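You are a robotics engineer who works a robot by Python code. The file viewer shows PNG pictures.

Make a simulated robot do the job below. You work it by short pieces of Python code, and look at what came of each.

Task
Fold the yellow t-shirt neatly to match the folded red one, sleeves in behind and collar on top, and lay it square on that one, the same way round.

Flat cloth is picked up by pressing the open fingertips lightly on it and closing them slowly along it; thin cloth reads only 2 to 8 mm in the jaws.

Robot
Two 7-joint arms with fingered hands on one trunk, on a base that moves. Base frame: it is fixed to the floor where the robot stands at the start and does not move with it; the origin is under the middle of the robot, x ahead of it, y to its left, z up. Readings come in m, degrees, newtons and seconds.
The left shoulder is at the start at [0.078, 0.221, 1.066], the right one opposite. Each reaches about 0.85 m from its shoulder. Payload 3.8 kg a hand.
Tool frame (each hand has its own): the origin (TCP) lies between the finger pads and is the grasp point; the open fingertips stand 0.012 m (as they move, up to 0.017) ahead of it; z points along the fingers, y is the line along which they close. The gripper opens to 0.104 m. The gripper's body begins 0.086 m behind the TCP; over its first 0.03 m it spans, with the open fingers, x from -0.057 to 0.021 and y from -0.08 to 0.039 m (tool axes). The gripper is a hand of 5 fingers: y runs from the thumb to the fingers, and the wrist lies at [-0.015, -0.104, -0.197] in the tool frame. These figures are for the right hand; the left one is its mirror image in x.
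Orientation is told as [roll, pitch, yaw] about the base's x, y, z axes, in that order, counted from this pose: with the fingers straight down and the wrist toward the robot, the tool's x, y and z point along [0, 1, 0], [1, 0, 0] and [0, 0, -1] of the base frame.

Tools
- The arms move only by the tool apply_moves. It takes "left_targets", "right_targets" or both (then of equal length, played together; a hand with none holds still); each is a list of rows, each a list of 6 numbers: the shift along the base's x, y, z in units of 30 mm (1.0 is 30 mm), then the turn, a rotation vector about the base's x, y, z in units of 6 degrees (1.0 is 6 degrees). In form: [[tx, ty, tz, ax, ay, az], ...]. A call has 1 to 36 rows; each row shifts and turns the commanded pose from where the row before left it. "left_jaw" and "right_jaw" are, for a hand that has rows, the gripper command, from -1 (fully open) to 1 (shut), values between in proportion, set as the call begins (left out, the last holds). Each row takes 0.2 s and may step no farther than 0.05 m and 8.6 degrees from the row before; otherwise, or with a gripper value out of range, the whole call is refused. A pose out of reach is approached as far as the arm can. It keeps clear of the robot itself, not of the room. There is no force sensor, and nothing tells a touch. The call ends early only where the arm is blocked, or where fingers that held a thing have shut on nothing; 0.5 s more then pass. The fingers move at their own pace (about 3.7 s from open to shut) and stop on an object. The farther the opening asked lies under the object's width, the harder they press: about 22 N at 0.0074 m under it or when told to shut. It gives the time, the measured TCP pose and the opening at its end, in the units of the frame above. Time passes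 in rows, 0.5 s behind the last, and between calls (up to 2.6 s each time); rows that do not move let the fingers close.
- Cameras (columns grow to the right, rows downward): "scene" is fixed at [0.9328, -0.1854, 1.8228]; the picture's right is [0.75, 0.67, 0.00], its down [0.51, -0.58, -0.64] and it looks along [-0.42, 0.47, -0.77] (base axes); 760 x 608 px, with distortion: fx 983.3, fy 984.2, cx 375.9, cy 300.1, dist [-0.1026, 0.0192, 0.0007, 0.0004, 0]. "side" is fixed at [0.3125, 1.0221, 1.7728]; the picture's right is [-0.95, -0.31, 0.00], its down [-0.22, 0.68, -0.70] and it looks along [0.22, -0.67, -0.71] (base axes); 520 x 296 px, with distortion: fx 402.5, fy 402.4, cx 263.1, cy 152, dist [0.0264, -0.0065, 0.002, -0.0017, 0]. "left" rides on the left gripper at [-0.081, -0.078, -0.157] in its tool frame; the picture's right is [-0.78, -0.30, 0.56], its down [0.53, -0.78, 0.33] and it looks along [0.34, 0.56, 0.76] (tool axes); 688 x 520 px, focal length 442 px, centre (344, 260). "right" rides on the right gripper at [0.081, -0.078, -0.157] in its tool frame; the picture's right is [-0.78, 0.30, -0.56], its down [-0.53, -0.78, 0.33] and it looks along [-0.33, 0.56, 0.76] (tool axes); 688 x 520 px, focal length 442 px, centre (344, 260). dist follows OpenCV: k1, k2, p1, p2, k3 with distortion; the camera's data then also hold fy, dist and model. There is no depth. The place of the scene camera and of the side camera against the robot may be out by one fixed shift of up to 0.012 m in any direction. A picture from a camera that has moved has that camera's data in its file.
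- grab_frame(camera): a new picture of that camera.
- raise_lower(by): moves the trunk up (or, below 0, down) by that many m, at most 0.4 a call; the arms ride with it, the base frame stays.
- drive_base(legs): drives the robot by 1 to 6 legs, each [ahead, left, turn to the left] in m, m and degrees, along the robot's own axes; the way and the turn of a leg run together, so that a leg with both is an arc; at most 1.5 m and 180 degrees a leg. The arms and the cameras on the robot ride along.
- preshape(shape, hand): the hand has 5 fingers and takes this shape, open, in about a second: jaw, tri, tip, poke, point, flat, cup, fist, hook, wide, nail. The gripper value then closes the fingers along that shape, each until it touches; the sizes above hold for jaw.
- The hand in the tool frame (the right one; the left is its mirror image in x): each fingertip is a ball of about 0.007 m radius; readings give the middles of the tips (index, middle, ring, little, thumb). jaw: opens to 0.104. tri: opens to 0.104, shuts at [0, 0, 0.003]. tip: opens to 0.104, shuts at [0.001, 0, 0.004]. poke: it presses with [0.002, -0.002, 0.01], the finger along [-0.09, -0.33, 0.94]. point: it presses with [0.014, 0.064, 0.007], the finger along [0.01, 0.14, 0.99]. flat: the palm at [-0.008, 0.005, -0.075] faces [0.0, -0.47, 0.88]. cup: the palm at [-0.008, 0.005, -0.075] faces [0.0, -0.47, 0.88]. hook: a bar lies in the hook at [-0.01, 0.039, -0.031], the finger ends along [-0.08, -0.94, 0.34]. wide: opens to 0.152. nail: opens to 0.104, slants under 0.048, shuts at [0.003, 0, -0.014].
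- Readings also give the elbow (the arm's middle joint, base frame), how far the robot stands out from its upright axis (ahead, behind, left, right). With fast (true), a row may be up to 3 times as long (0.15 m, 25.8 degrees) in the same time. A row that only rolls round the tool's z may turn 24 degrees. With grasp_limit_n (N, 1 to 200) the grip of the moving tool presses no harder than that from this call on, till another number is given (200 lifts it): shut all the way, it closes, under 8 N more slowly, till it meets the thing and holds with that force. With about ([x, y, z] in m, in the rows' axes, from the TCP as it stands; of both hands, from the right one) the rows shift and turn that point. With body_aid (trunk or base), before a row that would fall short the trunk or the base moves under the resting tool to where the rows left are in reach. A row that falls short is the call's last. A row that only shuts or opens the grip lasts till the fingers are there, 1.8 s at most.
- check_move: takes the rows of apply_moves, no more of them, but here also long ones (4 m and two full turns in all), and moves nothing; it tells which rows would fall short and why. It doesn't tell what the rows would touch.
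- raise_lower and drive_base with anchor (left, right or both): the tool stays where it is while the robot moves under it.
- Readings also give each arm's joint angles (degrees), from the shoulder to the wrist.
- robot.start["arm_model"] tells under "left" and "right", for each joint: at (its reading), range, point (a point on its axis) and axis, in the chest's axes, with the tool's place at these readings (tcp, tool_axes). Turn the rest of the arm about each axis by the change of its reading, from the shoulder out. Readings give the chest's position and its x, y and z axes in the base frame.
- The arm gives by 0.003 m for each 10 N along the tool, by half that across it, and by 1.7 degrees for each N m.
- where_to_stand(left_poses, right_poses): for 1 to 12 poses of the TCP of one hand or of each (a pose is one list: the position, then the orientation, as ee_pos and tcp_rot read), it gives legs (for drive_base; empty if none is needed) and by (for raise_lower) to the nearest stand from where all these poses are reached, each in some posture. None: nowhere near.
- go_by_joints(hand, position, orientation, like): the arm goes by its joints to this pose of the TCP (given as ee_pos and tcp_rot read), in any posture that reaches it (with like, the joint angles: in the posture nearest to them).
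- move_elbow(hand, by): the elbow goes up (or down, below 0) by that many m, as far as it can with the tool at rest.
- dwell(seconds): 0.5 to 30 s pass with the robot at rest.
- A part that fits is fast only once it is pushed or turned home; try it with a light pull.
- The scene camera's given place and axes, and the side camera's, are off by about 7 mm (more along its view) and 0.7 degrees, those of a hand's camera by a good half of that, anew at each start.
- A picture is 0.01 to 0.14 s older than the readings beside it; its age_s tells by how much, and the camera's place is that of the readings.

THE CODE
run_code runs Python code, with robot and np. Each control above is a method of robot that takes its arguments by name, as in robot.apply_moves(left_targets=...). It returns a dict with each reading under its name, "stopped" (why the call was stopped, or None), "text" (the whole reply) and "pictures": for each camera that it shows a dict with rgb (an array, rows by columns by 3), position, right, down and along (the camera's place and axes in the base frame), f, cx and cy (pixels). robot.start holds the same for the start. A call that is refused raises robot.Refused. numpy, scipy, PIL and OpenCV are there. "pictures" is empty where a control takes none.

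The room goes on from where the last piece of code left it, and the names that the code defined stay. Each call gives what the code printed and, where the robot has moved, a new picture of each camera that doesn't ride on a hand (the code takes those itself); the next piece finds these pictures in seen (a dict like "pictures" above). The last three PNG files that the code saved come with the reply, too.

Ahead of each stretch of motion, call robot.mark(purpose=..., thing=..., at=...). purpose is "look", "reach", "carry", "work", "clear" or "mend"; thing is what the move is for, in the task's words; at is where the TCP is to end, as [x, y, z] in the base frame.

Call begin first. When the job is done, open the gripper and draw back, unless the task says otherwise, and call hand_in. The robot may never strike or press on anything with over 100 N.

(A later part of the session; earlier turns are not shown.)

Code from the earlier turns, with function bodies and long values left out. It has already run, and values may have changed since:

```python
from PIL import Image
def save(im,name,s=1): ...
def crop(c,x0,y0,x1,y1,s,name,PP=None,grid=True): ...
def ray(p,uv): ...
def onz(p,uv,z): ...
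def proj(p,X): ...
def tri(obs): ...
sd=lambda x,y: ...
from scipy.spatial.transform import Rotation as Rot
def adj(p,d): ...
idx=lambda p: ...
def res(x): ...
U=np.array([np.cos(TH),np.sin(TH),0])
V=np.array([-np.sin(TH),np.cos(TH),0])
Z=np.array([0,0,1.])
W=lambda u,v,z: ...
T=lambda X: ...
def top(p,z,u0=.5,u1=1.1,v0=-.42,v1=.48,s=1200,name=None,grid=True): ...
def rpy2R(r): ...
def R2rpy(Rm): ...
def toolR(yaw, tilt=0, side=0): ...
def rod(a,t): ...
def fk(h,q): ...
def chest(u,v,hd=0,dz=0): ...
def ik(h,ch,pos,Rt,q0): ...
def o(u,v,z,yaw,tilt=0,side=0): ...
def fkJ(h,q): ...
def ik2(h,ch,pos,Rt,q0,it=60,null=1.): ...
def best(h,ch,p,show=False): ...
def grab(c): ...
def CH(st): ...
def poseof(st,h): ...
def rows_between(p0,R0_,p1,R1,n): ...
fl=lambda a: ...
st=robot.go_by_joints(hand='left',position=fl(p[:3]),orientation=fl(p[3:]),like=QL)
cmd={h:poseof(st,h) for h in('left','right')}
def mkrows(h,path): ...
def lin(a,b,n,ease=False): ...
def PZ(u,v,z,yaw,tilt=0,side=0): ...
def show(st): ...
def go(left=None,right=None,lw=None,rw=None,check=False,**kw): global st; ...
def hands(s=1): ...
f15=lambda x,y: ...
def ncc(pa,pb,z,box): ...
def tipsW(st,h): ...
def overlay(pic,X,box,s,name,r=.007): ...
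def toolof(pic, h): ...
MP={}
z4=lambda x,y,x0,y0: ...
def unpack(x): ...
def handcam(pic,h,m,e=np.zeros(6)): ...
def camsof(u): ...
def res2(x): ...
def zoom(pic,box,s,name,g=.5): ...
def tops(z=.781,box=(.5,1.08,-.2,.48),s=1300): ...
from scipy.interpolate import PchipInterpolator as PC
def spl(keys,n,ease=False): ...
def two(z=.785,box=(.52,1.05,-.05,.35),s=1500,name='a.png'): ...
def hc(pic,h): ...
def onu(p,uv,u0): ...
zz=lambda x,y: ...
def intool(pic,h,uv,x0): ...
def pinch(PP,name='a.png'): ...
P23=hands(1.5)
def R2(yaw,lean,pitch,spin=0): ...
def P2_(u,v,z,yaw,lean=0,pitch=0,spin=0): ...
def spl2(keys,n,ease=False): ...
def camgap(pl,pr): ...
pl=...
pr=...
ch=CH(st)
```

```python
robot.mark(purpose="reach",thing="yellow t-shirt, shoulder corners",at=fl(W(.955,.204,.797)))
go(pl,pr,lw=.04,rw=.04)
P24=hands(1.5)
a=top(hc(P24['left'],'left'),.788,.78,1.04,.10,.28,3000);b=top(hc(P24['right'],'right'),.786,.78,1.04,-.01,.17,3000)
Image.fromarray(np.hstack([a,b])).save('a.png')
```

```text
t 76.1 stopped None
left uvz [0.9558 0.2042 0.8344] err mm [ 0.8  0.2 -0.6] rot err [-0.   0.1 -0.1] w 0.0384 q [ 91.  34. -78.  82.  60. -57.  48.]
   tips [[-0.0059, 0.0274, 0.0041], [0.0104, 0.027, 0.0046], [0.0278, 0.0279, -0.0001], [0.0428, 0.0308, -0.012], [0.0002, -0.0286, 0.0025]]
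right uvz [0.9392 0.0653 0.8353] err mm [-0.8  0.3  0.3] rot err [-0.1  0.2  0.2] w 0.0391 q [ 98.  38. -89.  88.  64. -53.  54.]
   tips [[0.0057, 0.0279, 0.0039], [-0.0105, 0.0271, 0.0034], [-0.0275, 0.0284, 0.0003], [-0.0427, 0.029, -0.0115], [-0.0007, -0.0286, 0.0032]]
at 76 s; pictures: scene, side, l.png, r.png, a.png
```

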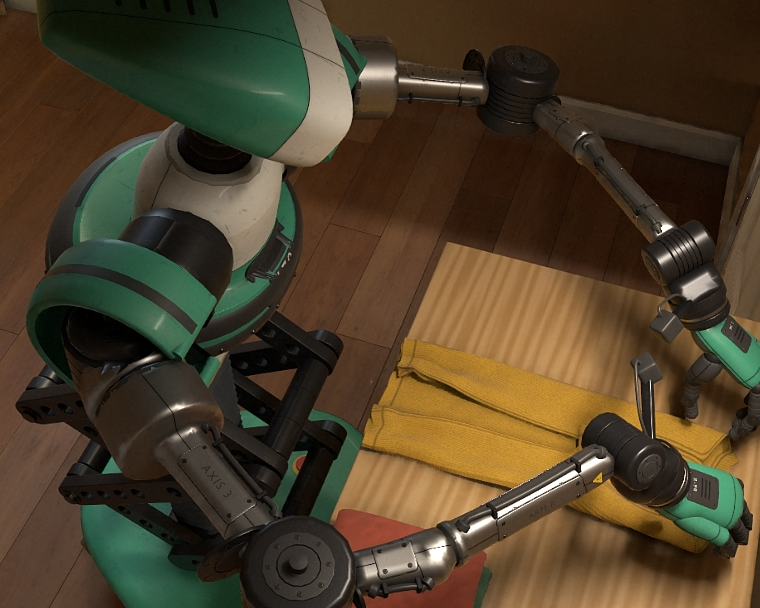

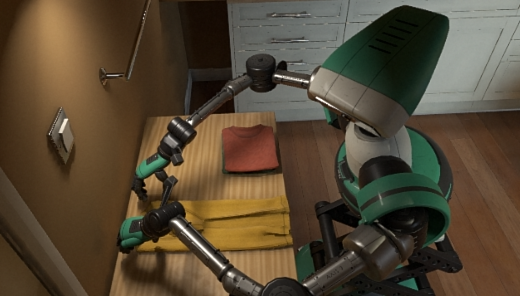

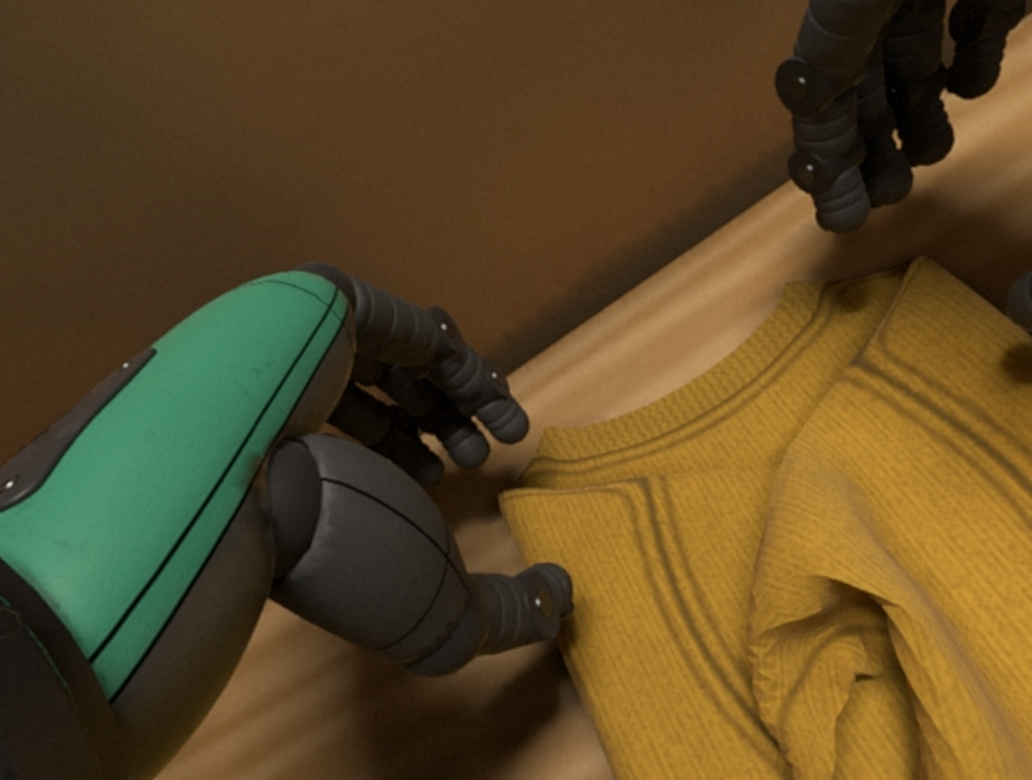

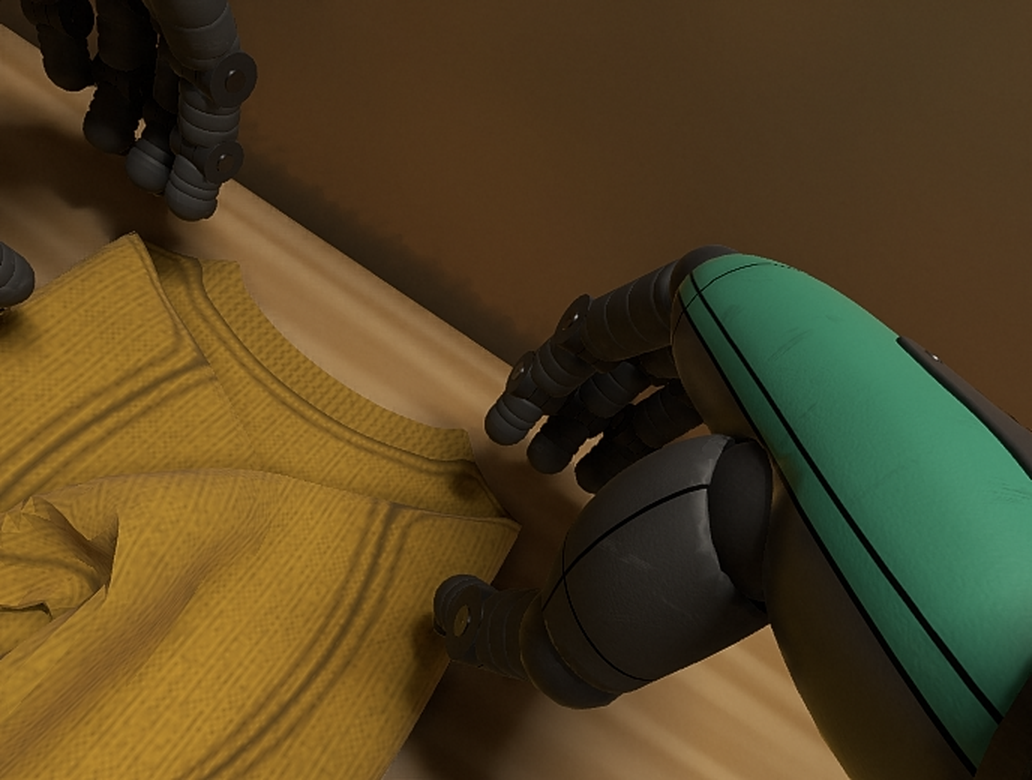

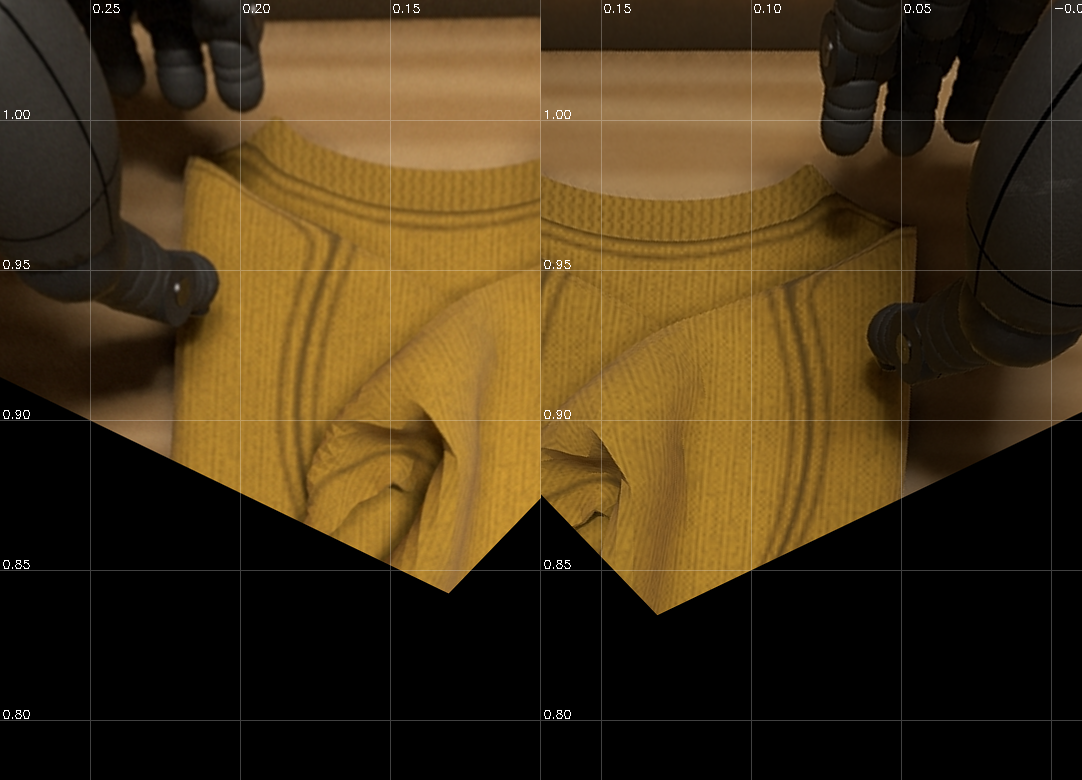

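```python
go(lin(cmd['left'],P2_(.951,.202,.7965,-8,12,4),6,True),lin(cmd['right'],P2_(.929,.062,.792,8,-12,4),6,True))
P25=hands(1.5)
```

```text
t 77.7 stopped None
left uvz [0.9513 0.203  0.8007] err mm [0.3 1.  4.2] rot err [-0.2  0.3 -0.1] w 0.0388 q [ 86.  35. -80.  85.  51. -51.  53.]
   tips [[-0.0059, 0.0274, 0.0041], [0.0104, 0.027, 0.0046], [0.0278, 0.0279, -0.0001], [0.0428, 0.0308, -0.012], [0.0, -0.0268, 0.003]]
right uvz [0.928  0.0618 0.7953] err mm [-1.  -0.2  3.3] rot err [-0.1 -0.1  0.2] w 0.0393 q [ 94.  40. -92.  92.  52. -47.  62.]
   tips [[0.0057, 0.0279, 0.0039], [-0.0105, 0.0271, 0.0034], [-0.0275, 0.0284, 0.0003], [-0.0427, 0.029, -0.0115], [-0.0001, -0.0267, 0.0029]]
at 78 s; pictures: scene, side, l.png, r.png
```

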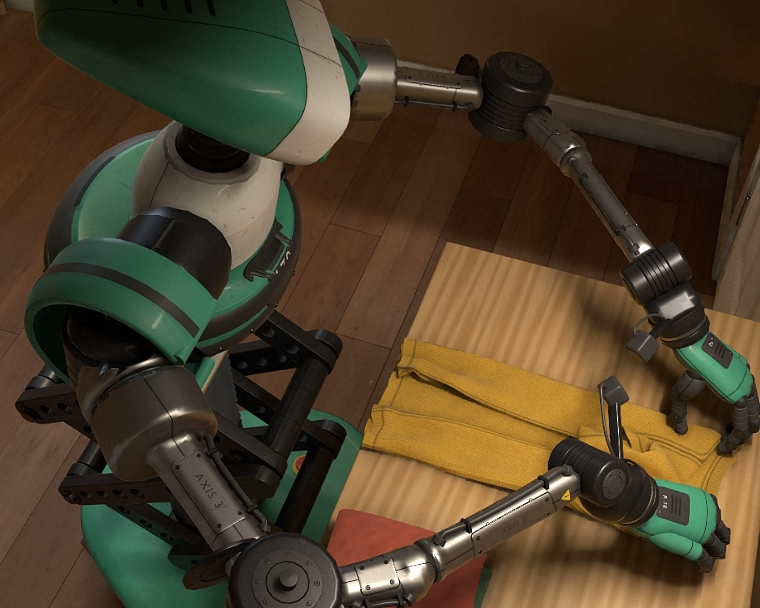

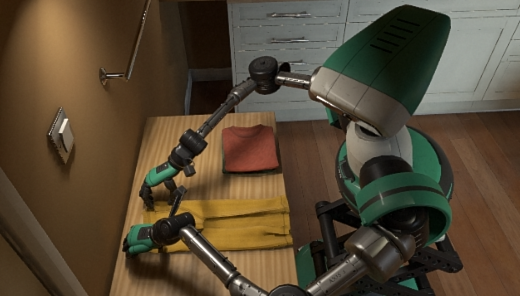

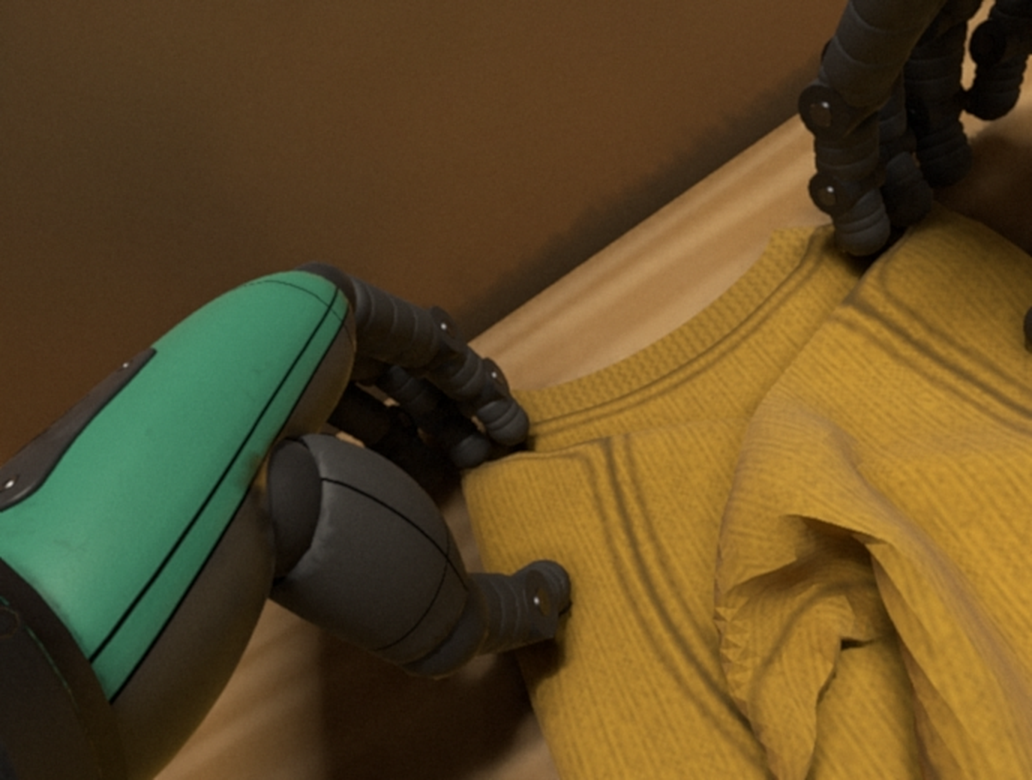

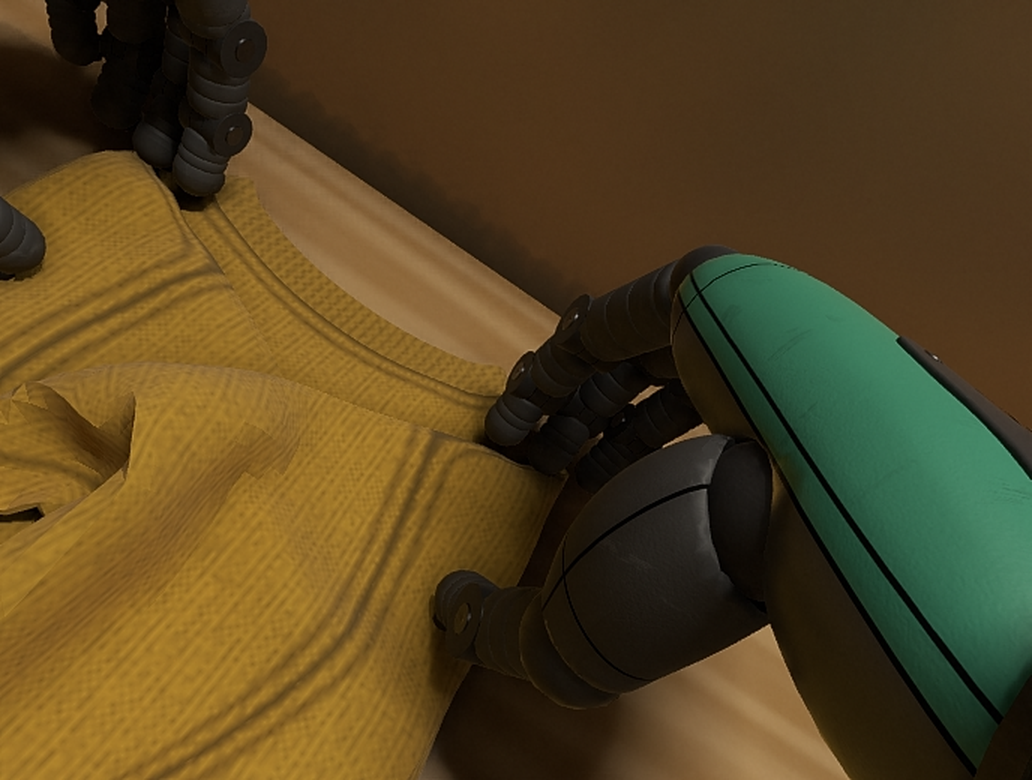

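```python
robot.mark(purpose="work",thing="yellow t-shirt, pinch shoulder corners",at=fl(W(.935,.204,.797)))
pl=[P2_(.951-.016*min(1,i/7),.202+.002*min(1,i/7),.7965,-8,12,4-2*min(1,i/7)) for i in range(1,11)]
pr=[P2_(.929-.016*min(1,i/7),.062-.002*min(1,i/7),.7915,8,-12,4-2*min(1,i/7)) for i in range(1,11)]
go(pl,pr,lw=0,rw=0)
P26=hands(1.5)
```

```text
t 80.2 stopped None
left uvz [0.9358 0.2041 0.8005] err mm [0.8 0.1 4. ] rot err [-0.1 -0.3 -0.1] w 0.0 q [ 86.  37. -79.  89.  52. -53.  54.]
   tips [[-0.0047, 0.0043, 0.0046], [0.0104, 0.006, 0.0065], [0.0281, 0.0, -0.0007], [0.0419, 0.0018, -0.0121], [0.0003, -0.0101, 0.004]]
right uvz [0.9129 0.0609 0.7953] err mm [-0.1  0.9  3.8] rot err [ 0.4 -0.2 -0. ] w 0.0 q [ 94.  42. -92.  96.  53. -49.  63.]
   tips [[0.0064, 0.005, 0.0053], [-0.0121, 0.0067, 0.0067], [-0.0269, 0.0, 0.0007], [-0.0437, 0.0013, -0.0125], [0.0006, -0.0113, 0.0042]]
at 80 s; pictures: scene, side, l.png, r.png
```

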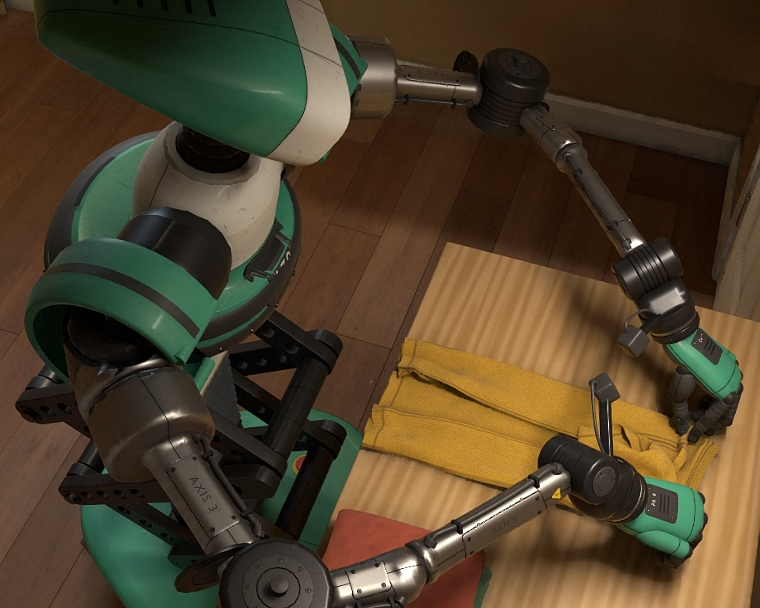

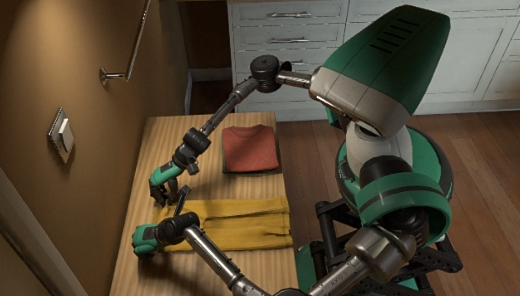

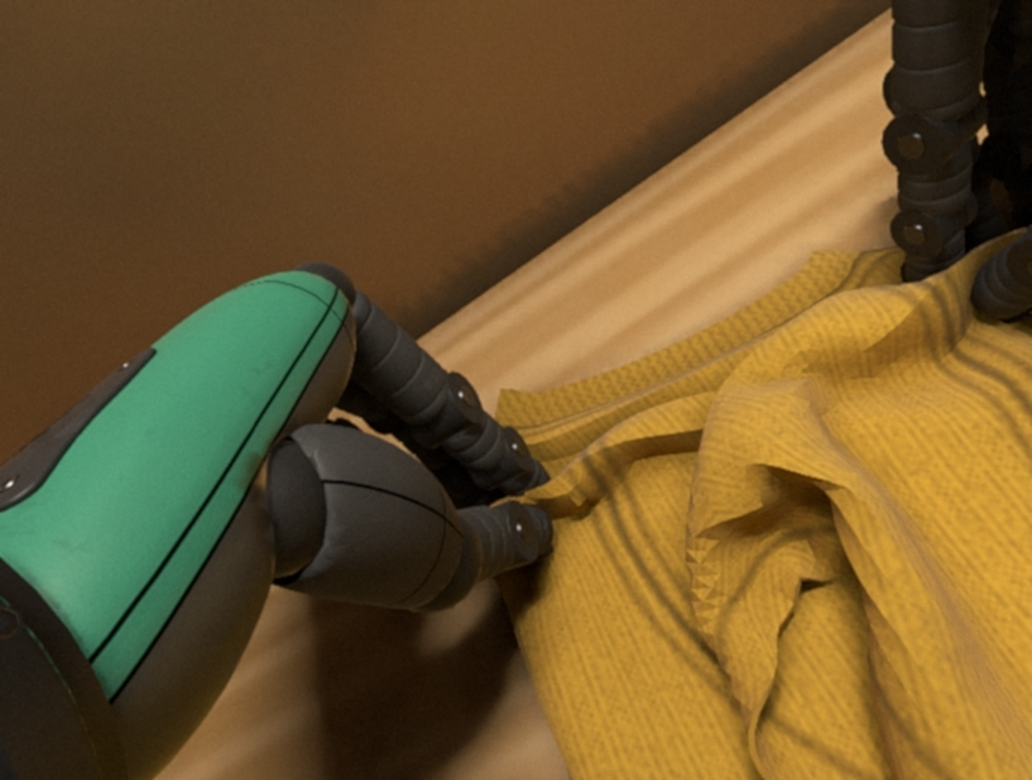

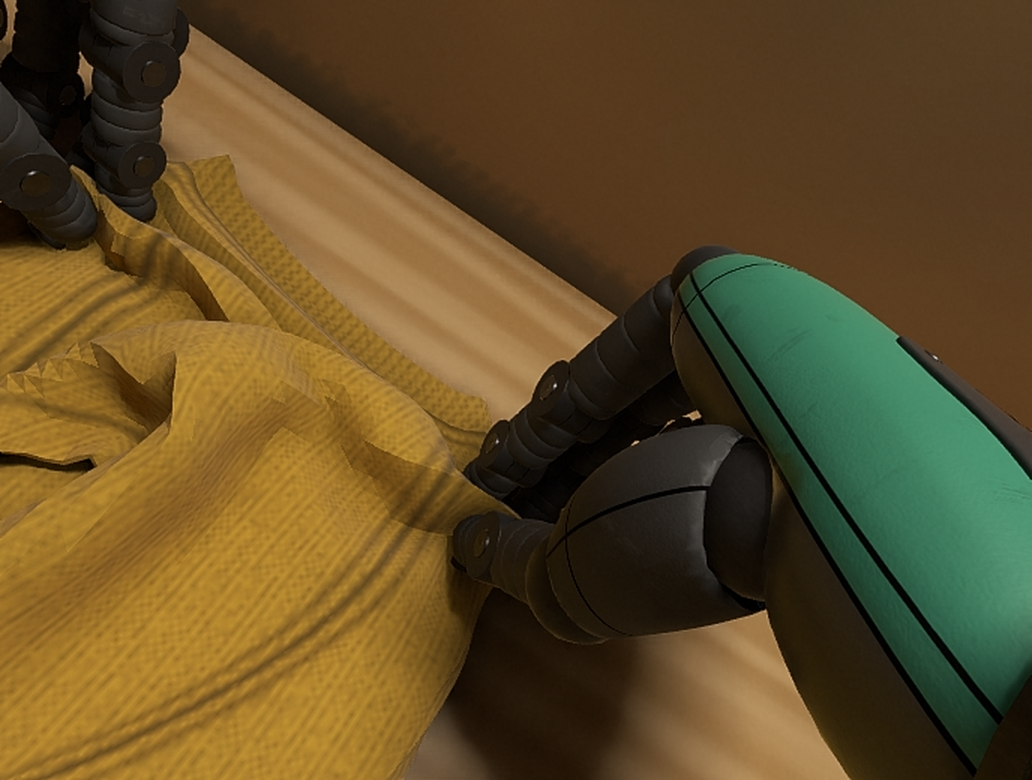

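```python
robot.mark(purpose="work",thing="yellow t-shirt, fold collar half over the hem half",at=fl(W(.595,.212,.815)))
pl=spl2([(.935,.204,.7965,-8,12,2),(.930,.204,.822,-8,12,2),(.915,.205,.852,-8,12,2)],6)
pr=spl2([(.913,.060,.7915,8,-12,2),(.908,.060,.817,8,-12,2),(.895,.060,.845,8,-12,2)],6)
go(pl,pr)
P27=hands(1.5)
```

```text
t 82.0 stopped None
left uvz [0.9159 0.206  0.8522] err mm [0.9 1.  0.2] rot err [-0.1  0.   0. ] w 0.0 q [ 90.  40. -78.  96.  56. -60.  56.]
   tips [[-0.0047, 0.0043, 0.0046], [0.0104, 0.006, 0.0065], [0.0281, 0.0, -0.0007], [0.0419, 0.0018, -0.0121], [0.0003, -0.0101, 0.004]]
right uvz [0.8942 0.0603 0.8459] err mm [-0.8  0.3  0.9] rot err [ 0.2 -0.  -0. ] w 0.0 q [ 99.  45. -90. 102.  57. -55.  63.]
   tips [[0.0061, 0.0056, 0.005], [-0.0109, 0.0052, 0.0057], [-0.0269, 0.0, 0.0007], [-0.0437, 0.0013, -0.0125], [0.0013, -0.0098, 0.0049]]
at 82 s; pictures: scene, side, l.png, r.png
```

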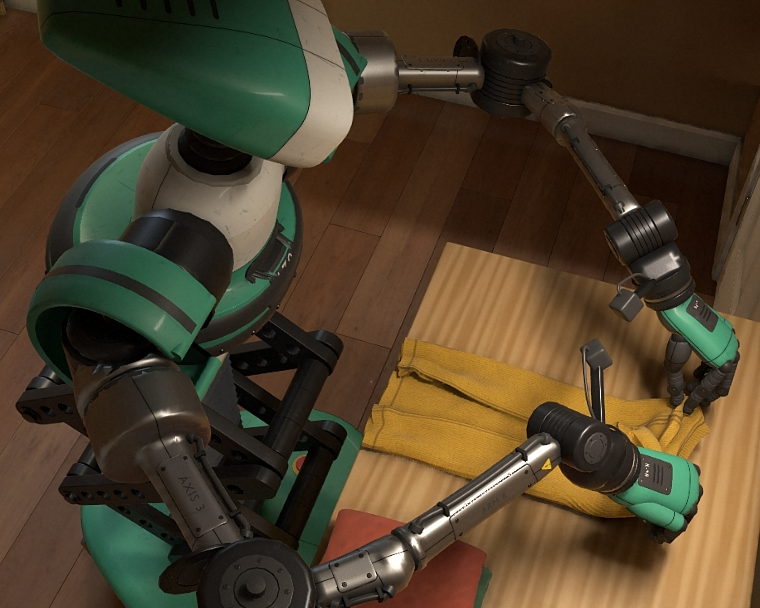

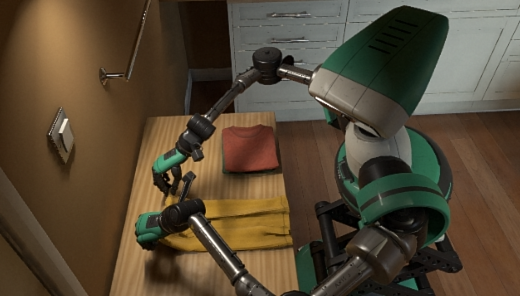

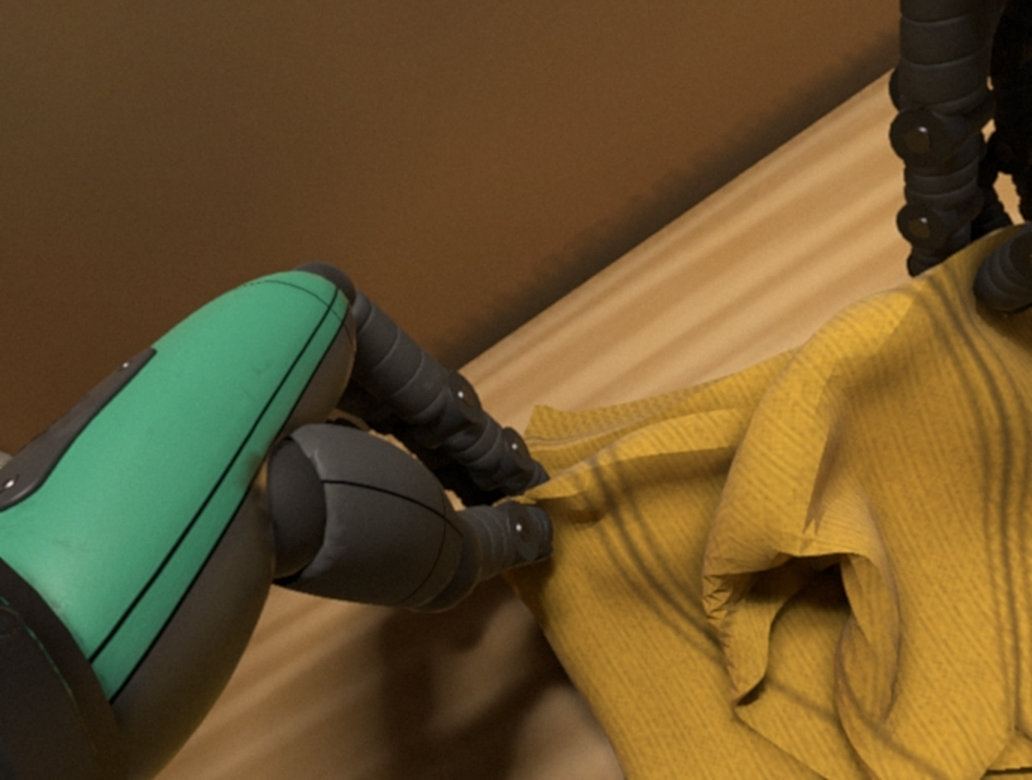

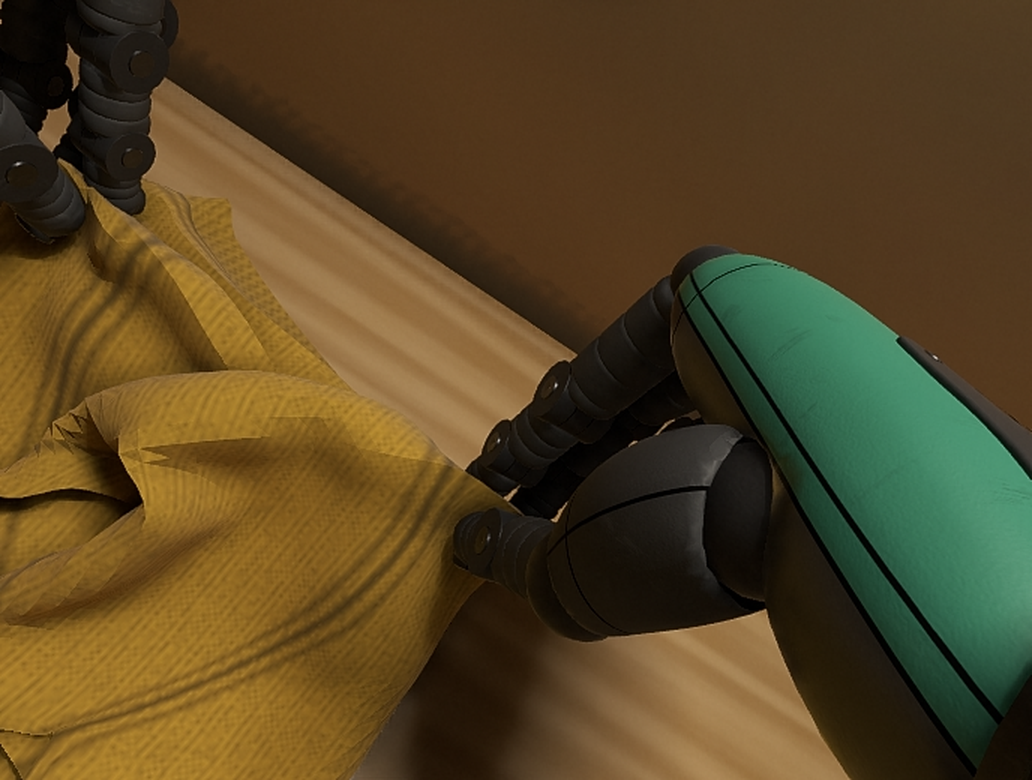

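```python
pl=spl2([(.915,.205,.852,-8,12,2),(.875,.208,.90,-8,12,3),(.825,.211,.94,-8,12,6),(.772,.213,.958,-8,12,10)],12)
pr=spl2([(.895,.060,.845,8,-12,2),(.858,.061,.89,8,-12,3),(.812,.062,.927,8,-12,6),(.763,.063,.944,8,-12,10)],12)
go(pl,pr)
P28=hands(1.5)
```

```text
t 85.0 stopped None
left uvz [0.7727 0.2134 0.9583] err mm [0.7 0.4 0.3] rot err [-0.3 -0.  -0.3] w 0.0 q [ 96.  57. -71. 134.  55. -74.  72.]
   tips [[-0.0047, 0.0043, 0.0046], [0.0104, 0.006, 0.0065], [0.0281, 0.0, -0.0007], [0.0419, 0.0018, -0.0121], [-0.0001, -0.009, 0.0043]]
right uvz [0.7626 0.0634 0.9442] err mm [-0.4  0.4  0.2] rot err [0.1 0.2 0.1] w 0.0 q [108.  59. -84. 137.  54. -70.  79.]
   tips [[0.0061, 0.0056, 0.005], [-0.0112, 0.0056, 0.0067], [-0.0269, 0.0, 0.0007], [-0.0437, 0.0013, -0.0125], [0.0013, -0.0098, 0.0049]]
at 85 s; pictures: scene, side, l.png, r.png
```

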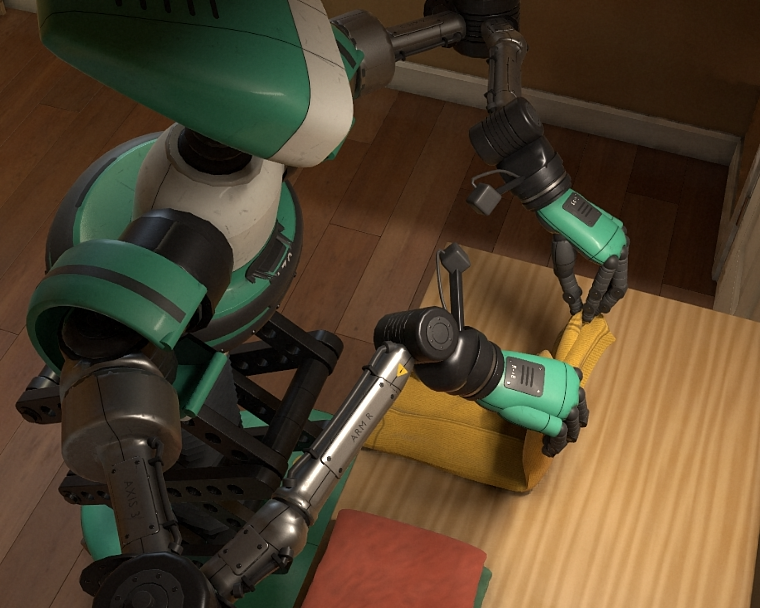

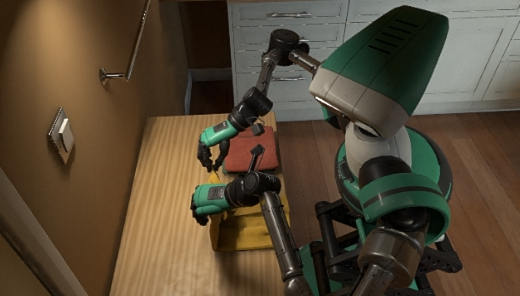

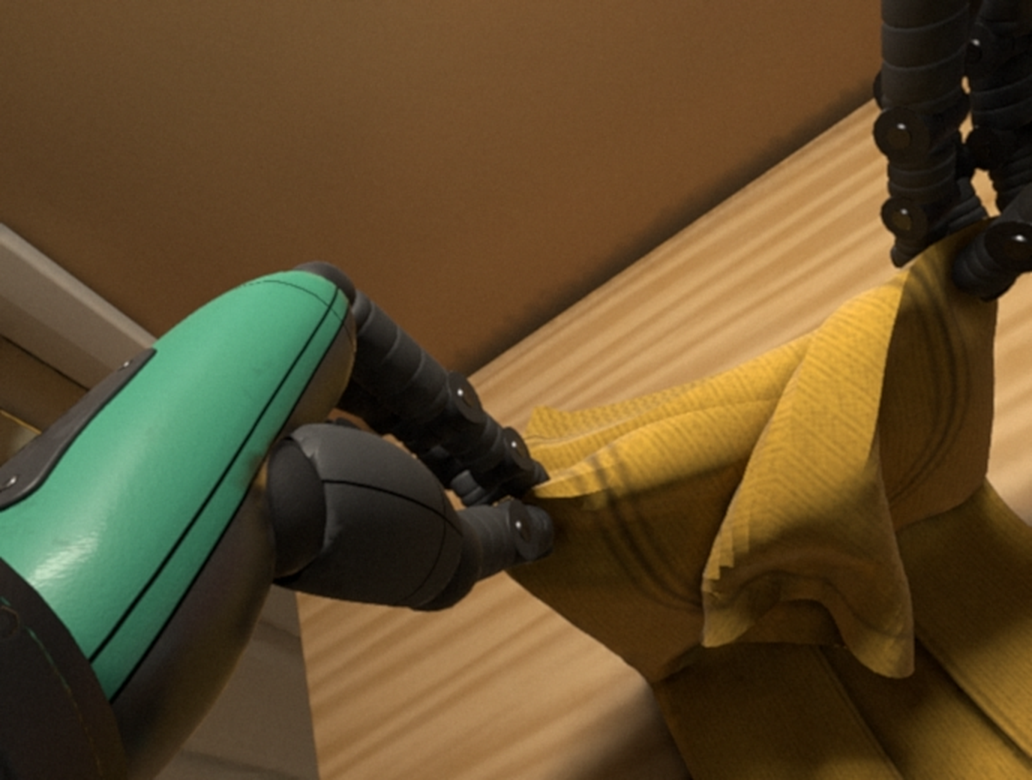

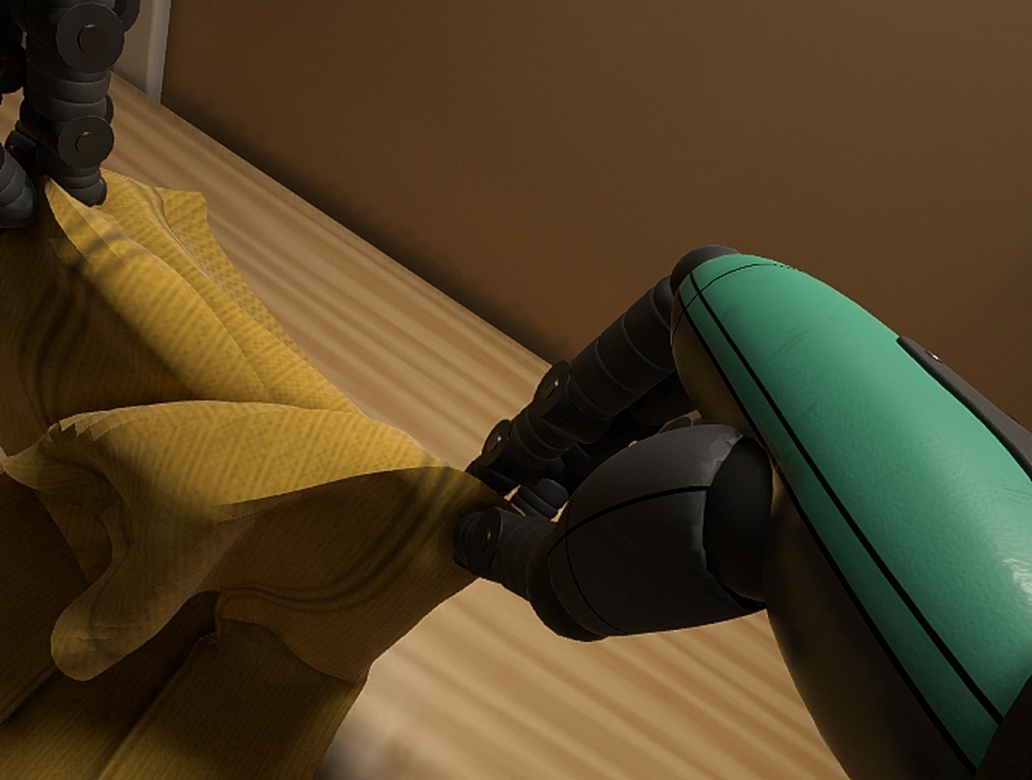

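```python
st=robot.drive_base(legs=[[-0.18,0,0]],anchor='both')
show(st);print(T(np.r_[st['robot x, y, heading'][:2],0]),st['robot x, y, heading'])
P29=hands(1)
sc,sd_=two()
a=zoom(sc,(480,290,660,510),4,None,.8);b=zoom(sd_,(180,160,300,270),8,None,.7)
Image.fromarray(np.hstack([a,b])).save('b.png')
```

```text
t 90.7 stopped None
left uvz [0.7736 0.2154 0.9577] err mm [ 1.6  2.4 -0.3] rot err [-0.2  0.   0.2] w 0.0 q [ 98.  39. -73.  92.  58. -62.  51.]
   tips [[-0.0047, 0.0043, 0.0046], [0.0104, 0.006, 0.0065], [0.0281, 0.0, -0.0007], [0.0419, 0.0018, -0.0121], [-0.0001, -0.009, 0.0043]]
right uvz [0.7639 0.0654 0.9444] err mm [0.9 2.4 0.4] rot err [0.2 0.3 0.3] w 0.0 q [106.  41. -85.  96.  61. -56.  57.]
   tips [[0.0061, 0.0056, 0.005], [-0.0112, 0.0056, 0.0067], [-0.0269, 0.0, 0.0007], [-0.0437, 0.0013, -0.0125], [0.0013, -0.0098, 0.0049]]
[0.09855136 0.13366031 0.        ] [0.0399, 0.1612, 22.9]
at 91 s; pictures: scene, side, r.png, a.png, b.png
```

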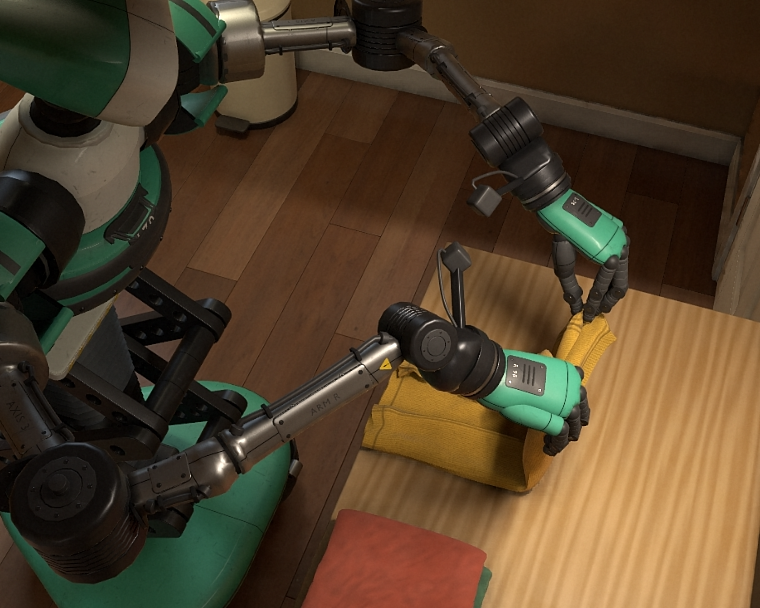

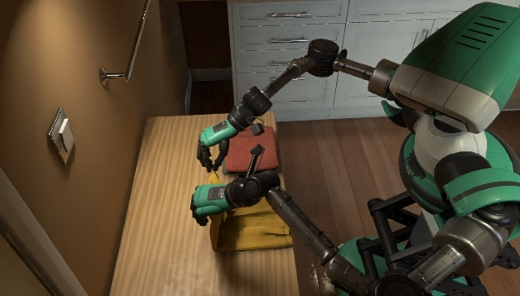

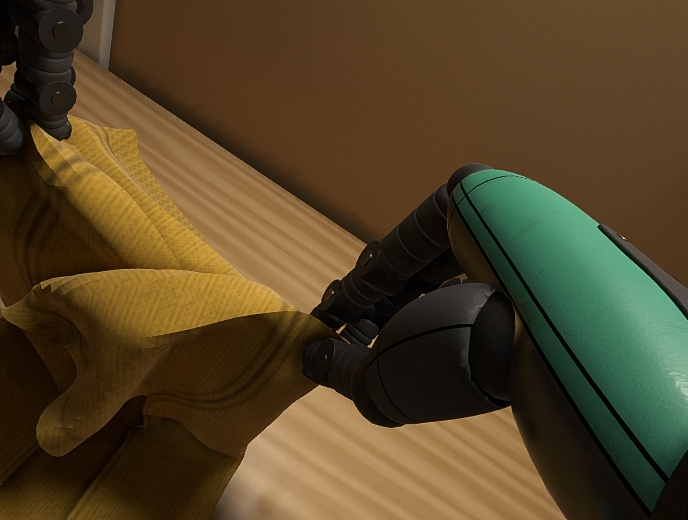

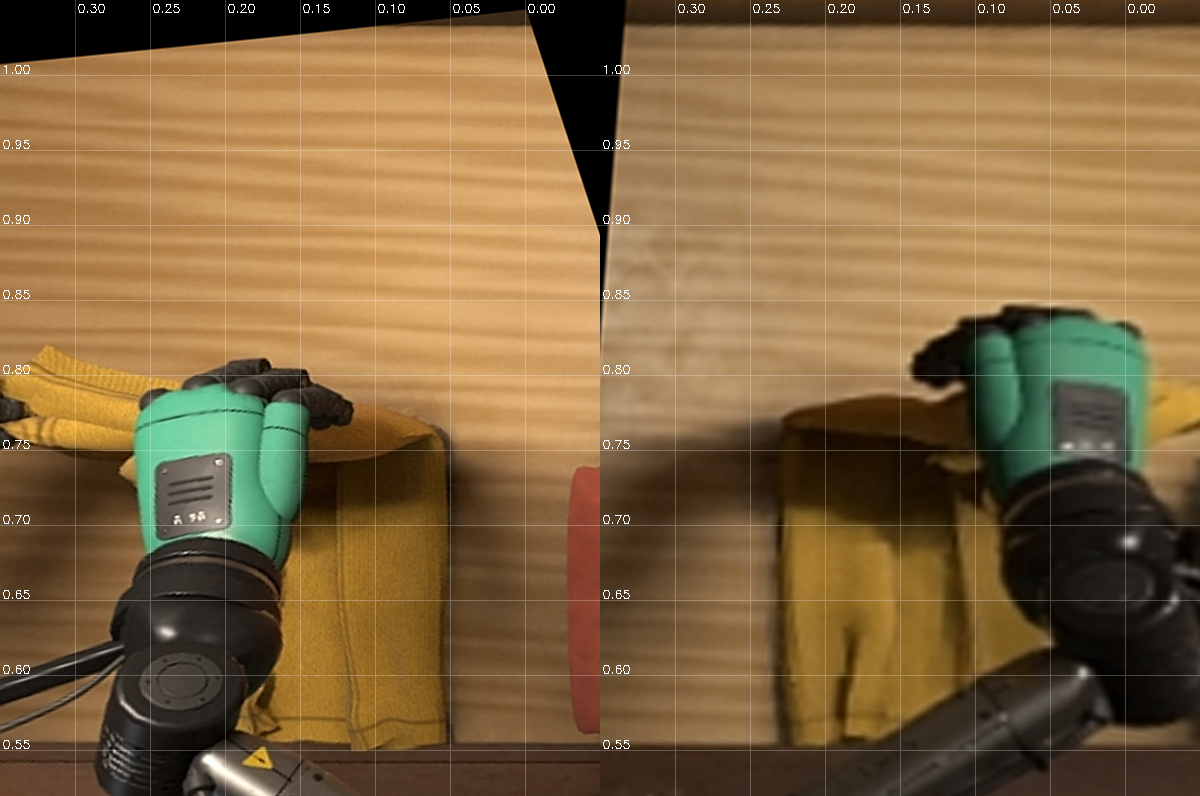

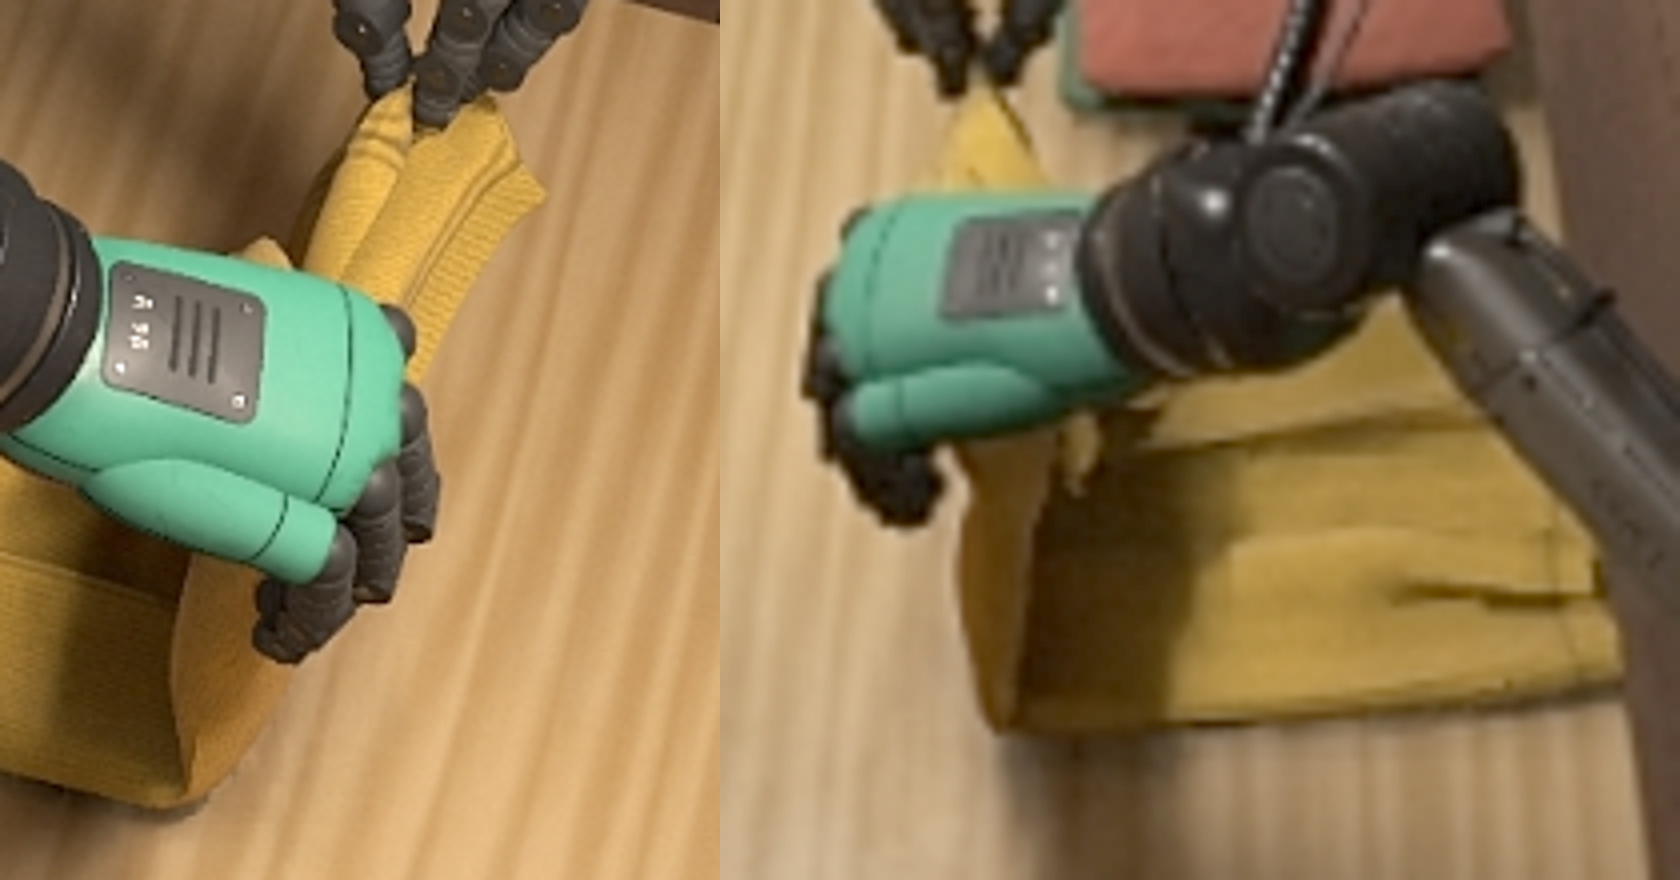

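```python
for h in('left','right'): cmd[h]=poseof(st,h)
pl=spl2([(.7736,.2154,.9577,-8,12,10),(.712,.215,.932,-8,12,22),(.65,.215,.88,-8,12,35),(.603,.215,.82,-8,12,46)],15)
pr=spl2([(.7639,.0654,.9444,8,-12,10),(.706,.065,.921,8,-12,22),(.648,.065,.872,8,-12,35),(.602,.065,.816,8,-12,46)],15)
go(pl,pr,check=True)
go(pl,pr)
P30=hands(1.5)
sc,sd_=two(.795,(.48,.83,0,.28),2200)
```

```text
every row is in reach
left fingertips at the last pose, as now bent (base frame): [[0.482, 0.425, 0.82], [0.481, 0.441, 0.82], [0.471, 0.457, 0.819], [0.461, 0.47, 0.828], [0.471, 0.429, 0.811]]
right fingertips at the last pose, as now bent (base frame): [[0.534, 0.3, 0.818], [0.545, 0.287, 0.816], [0.548, 0.269, 0.814], [0.551, 0.251, 0.823], [0.527, 0.289, 0.806]]
t 94.7 stopped None
left uvz [0.6023 0.2143 0.8205] err mm [-0.7 -0.7  0.5] rot err [-0.   0.1 -0.1] w 0.0 q [ 61.  59. -88. 134. -38. -62.  99.]
   tips [[-0.0052, 0.0043, 0.0053], [0.0108, 0.0069, 0.0061], [0.0281, 0.0, -0.0007], [0.0419, 0.0018, -0.0121], [-0.0001, -0.009, 0.0043]]
right uvz [0.6018 0.0654 0.8159] err mm [-0.2  0.4 -0.1] rot err [-0.   0.1 -0.1] w 0.0 q [  73.   57. -101.  134.  -37.  -68.  105.]
   tips [[0.006, 0.0066, 0.0055], [-0.0112, 0.0056, 0.0067], [-0.0269, 0.0, 0.0007], [-0.0437, 0.0013, -0.0125], [0.0012, -0.0091, 0.0039]]
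at 96 s; pictures: scene, side, l.png, r.png, a.png
```

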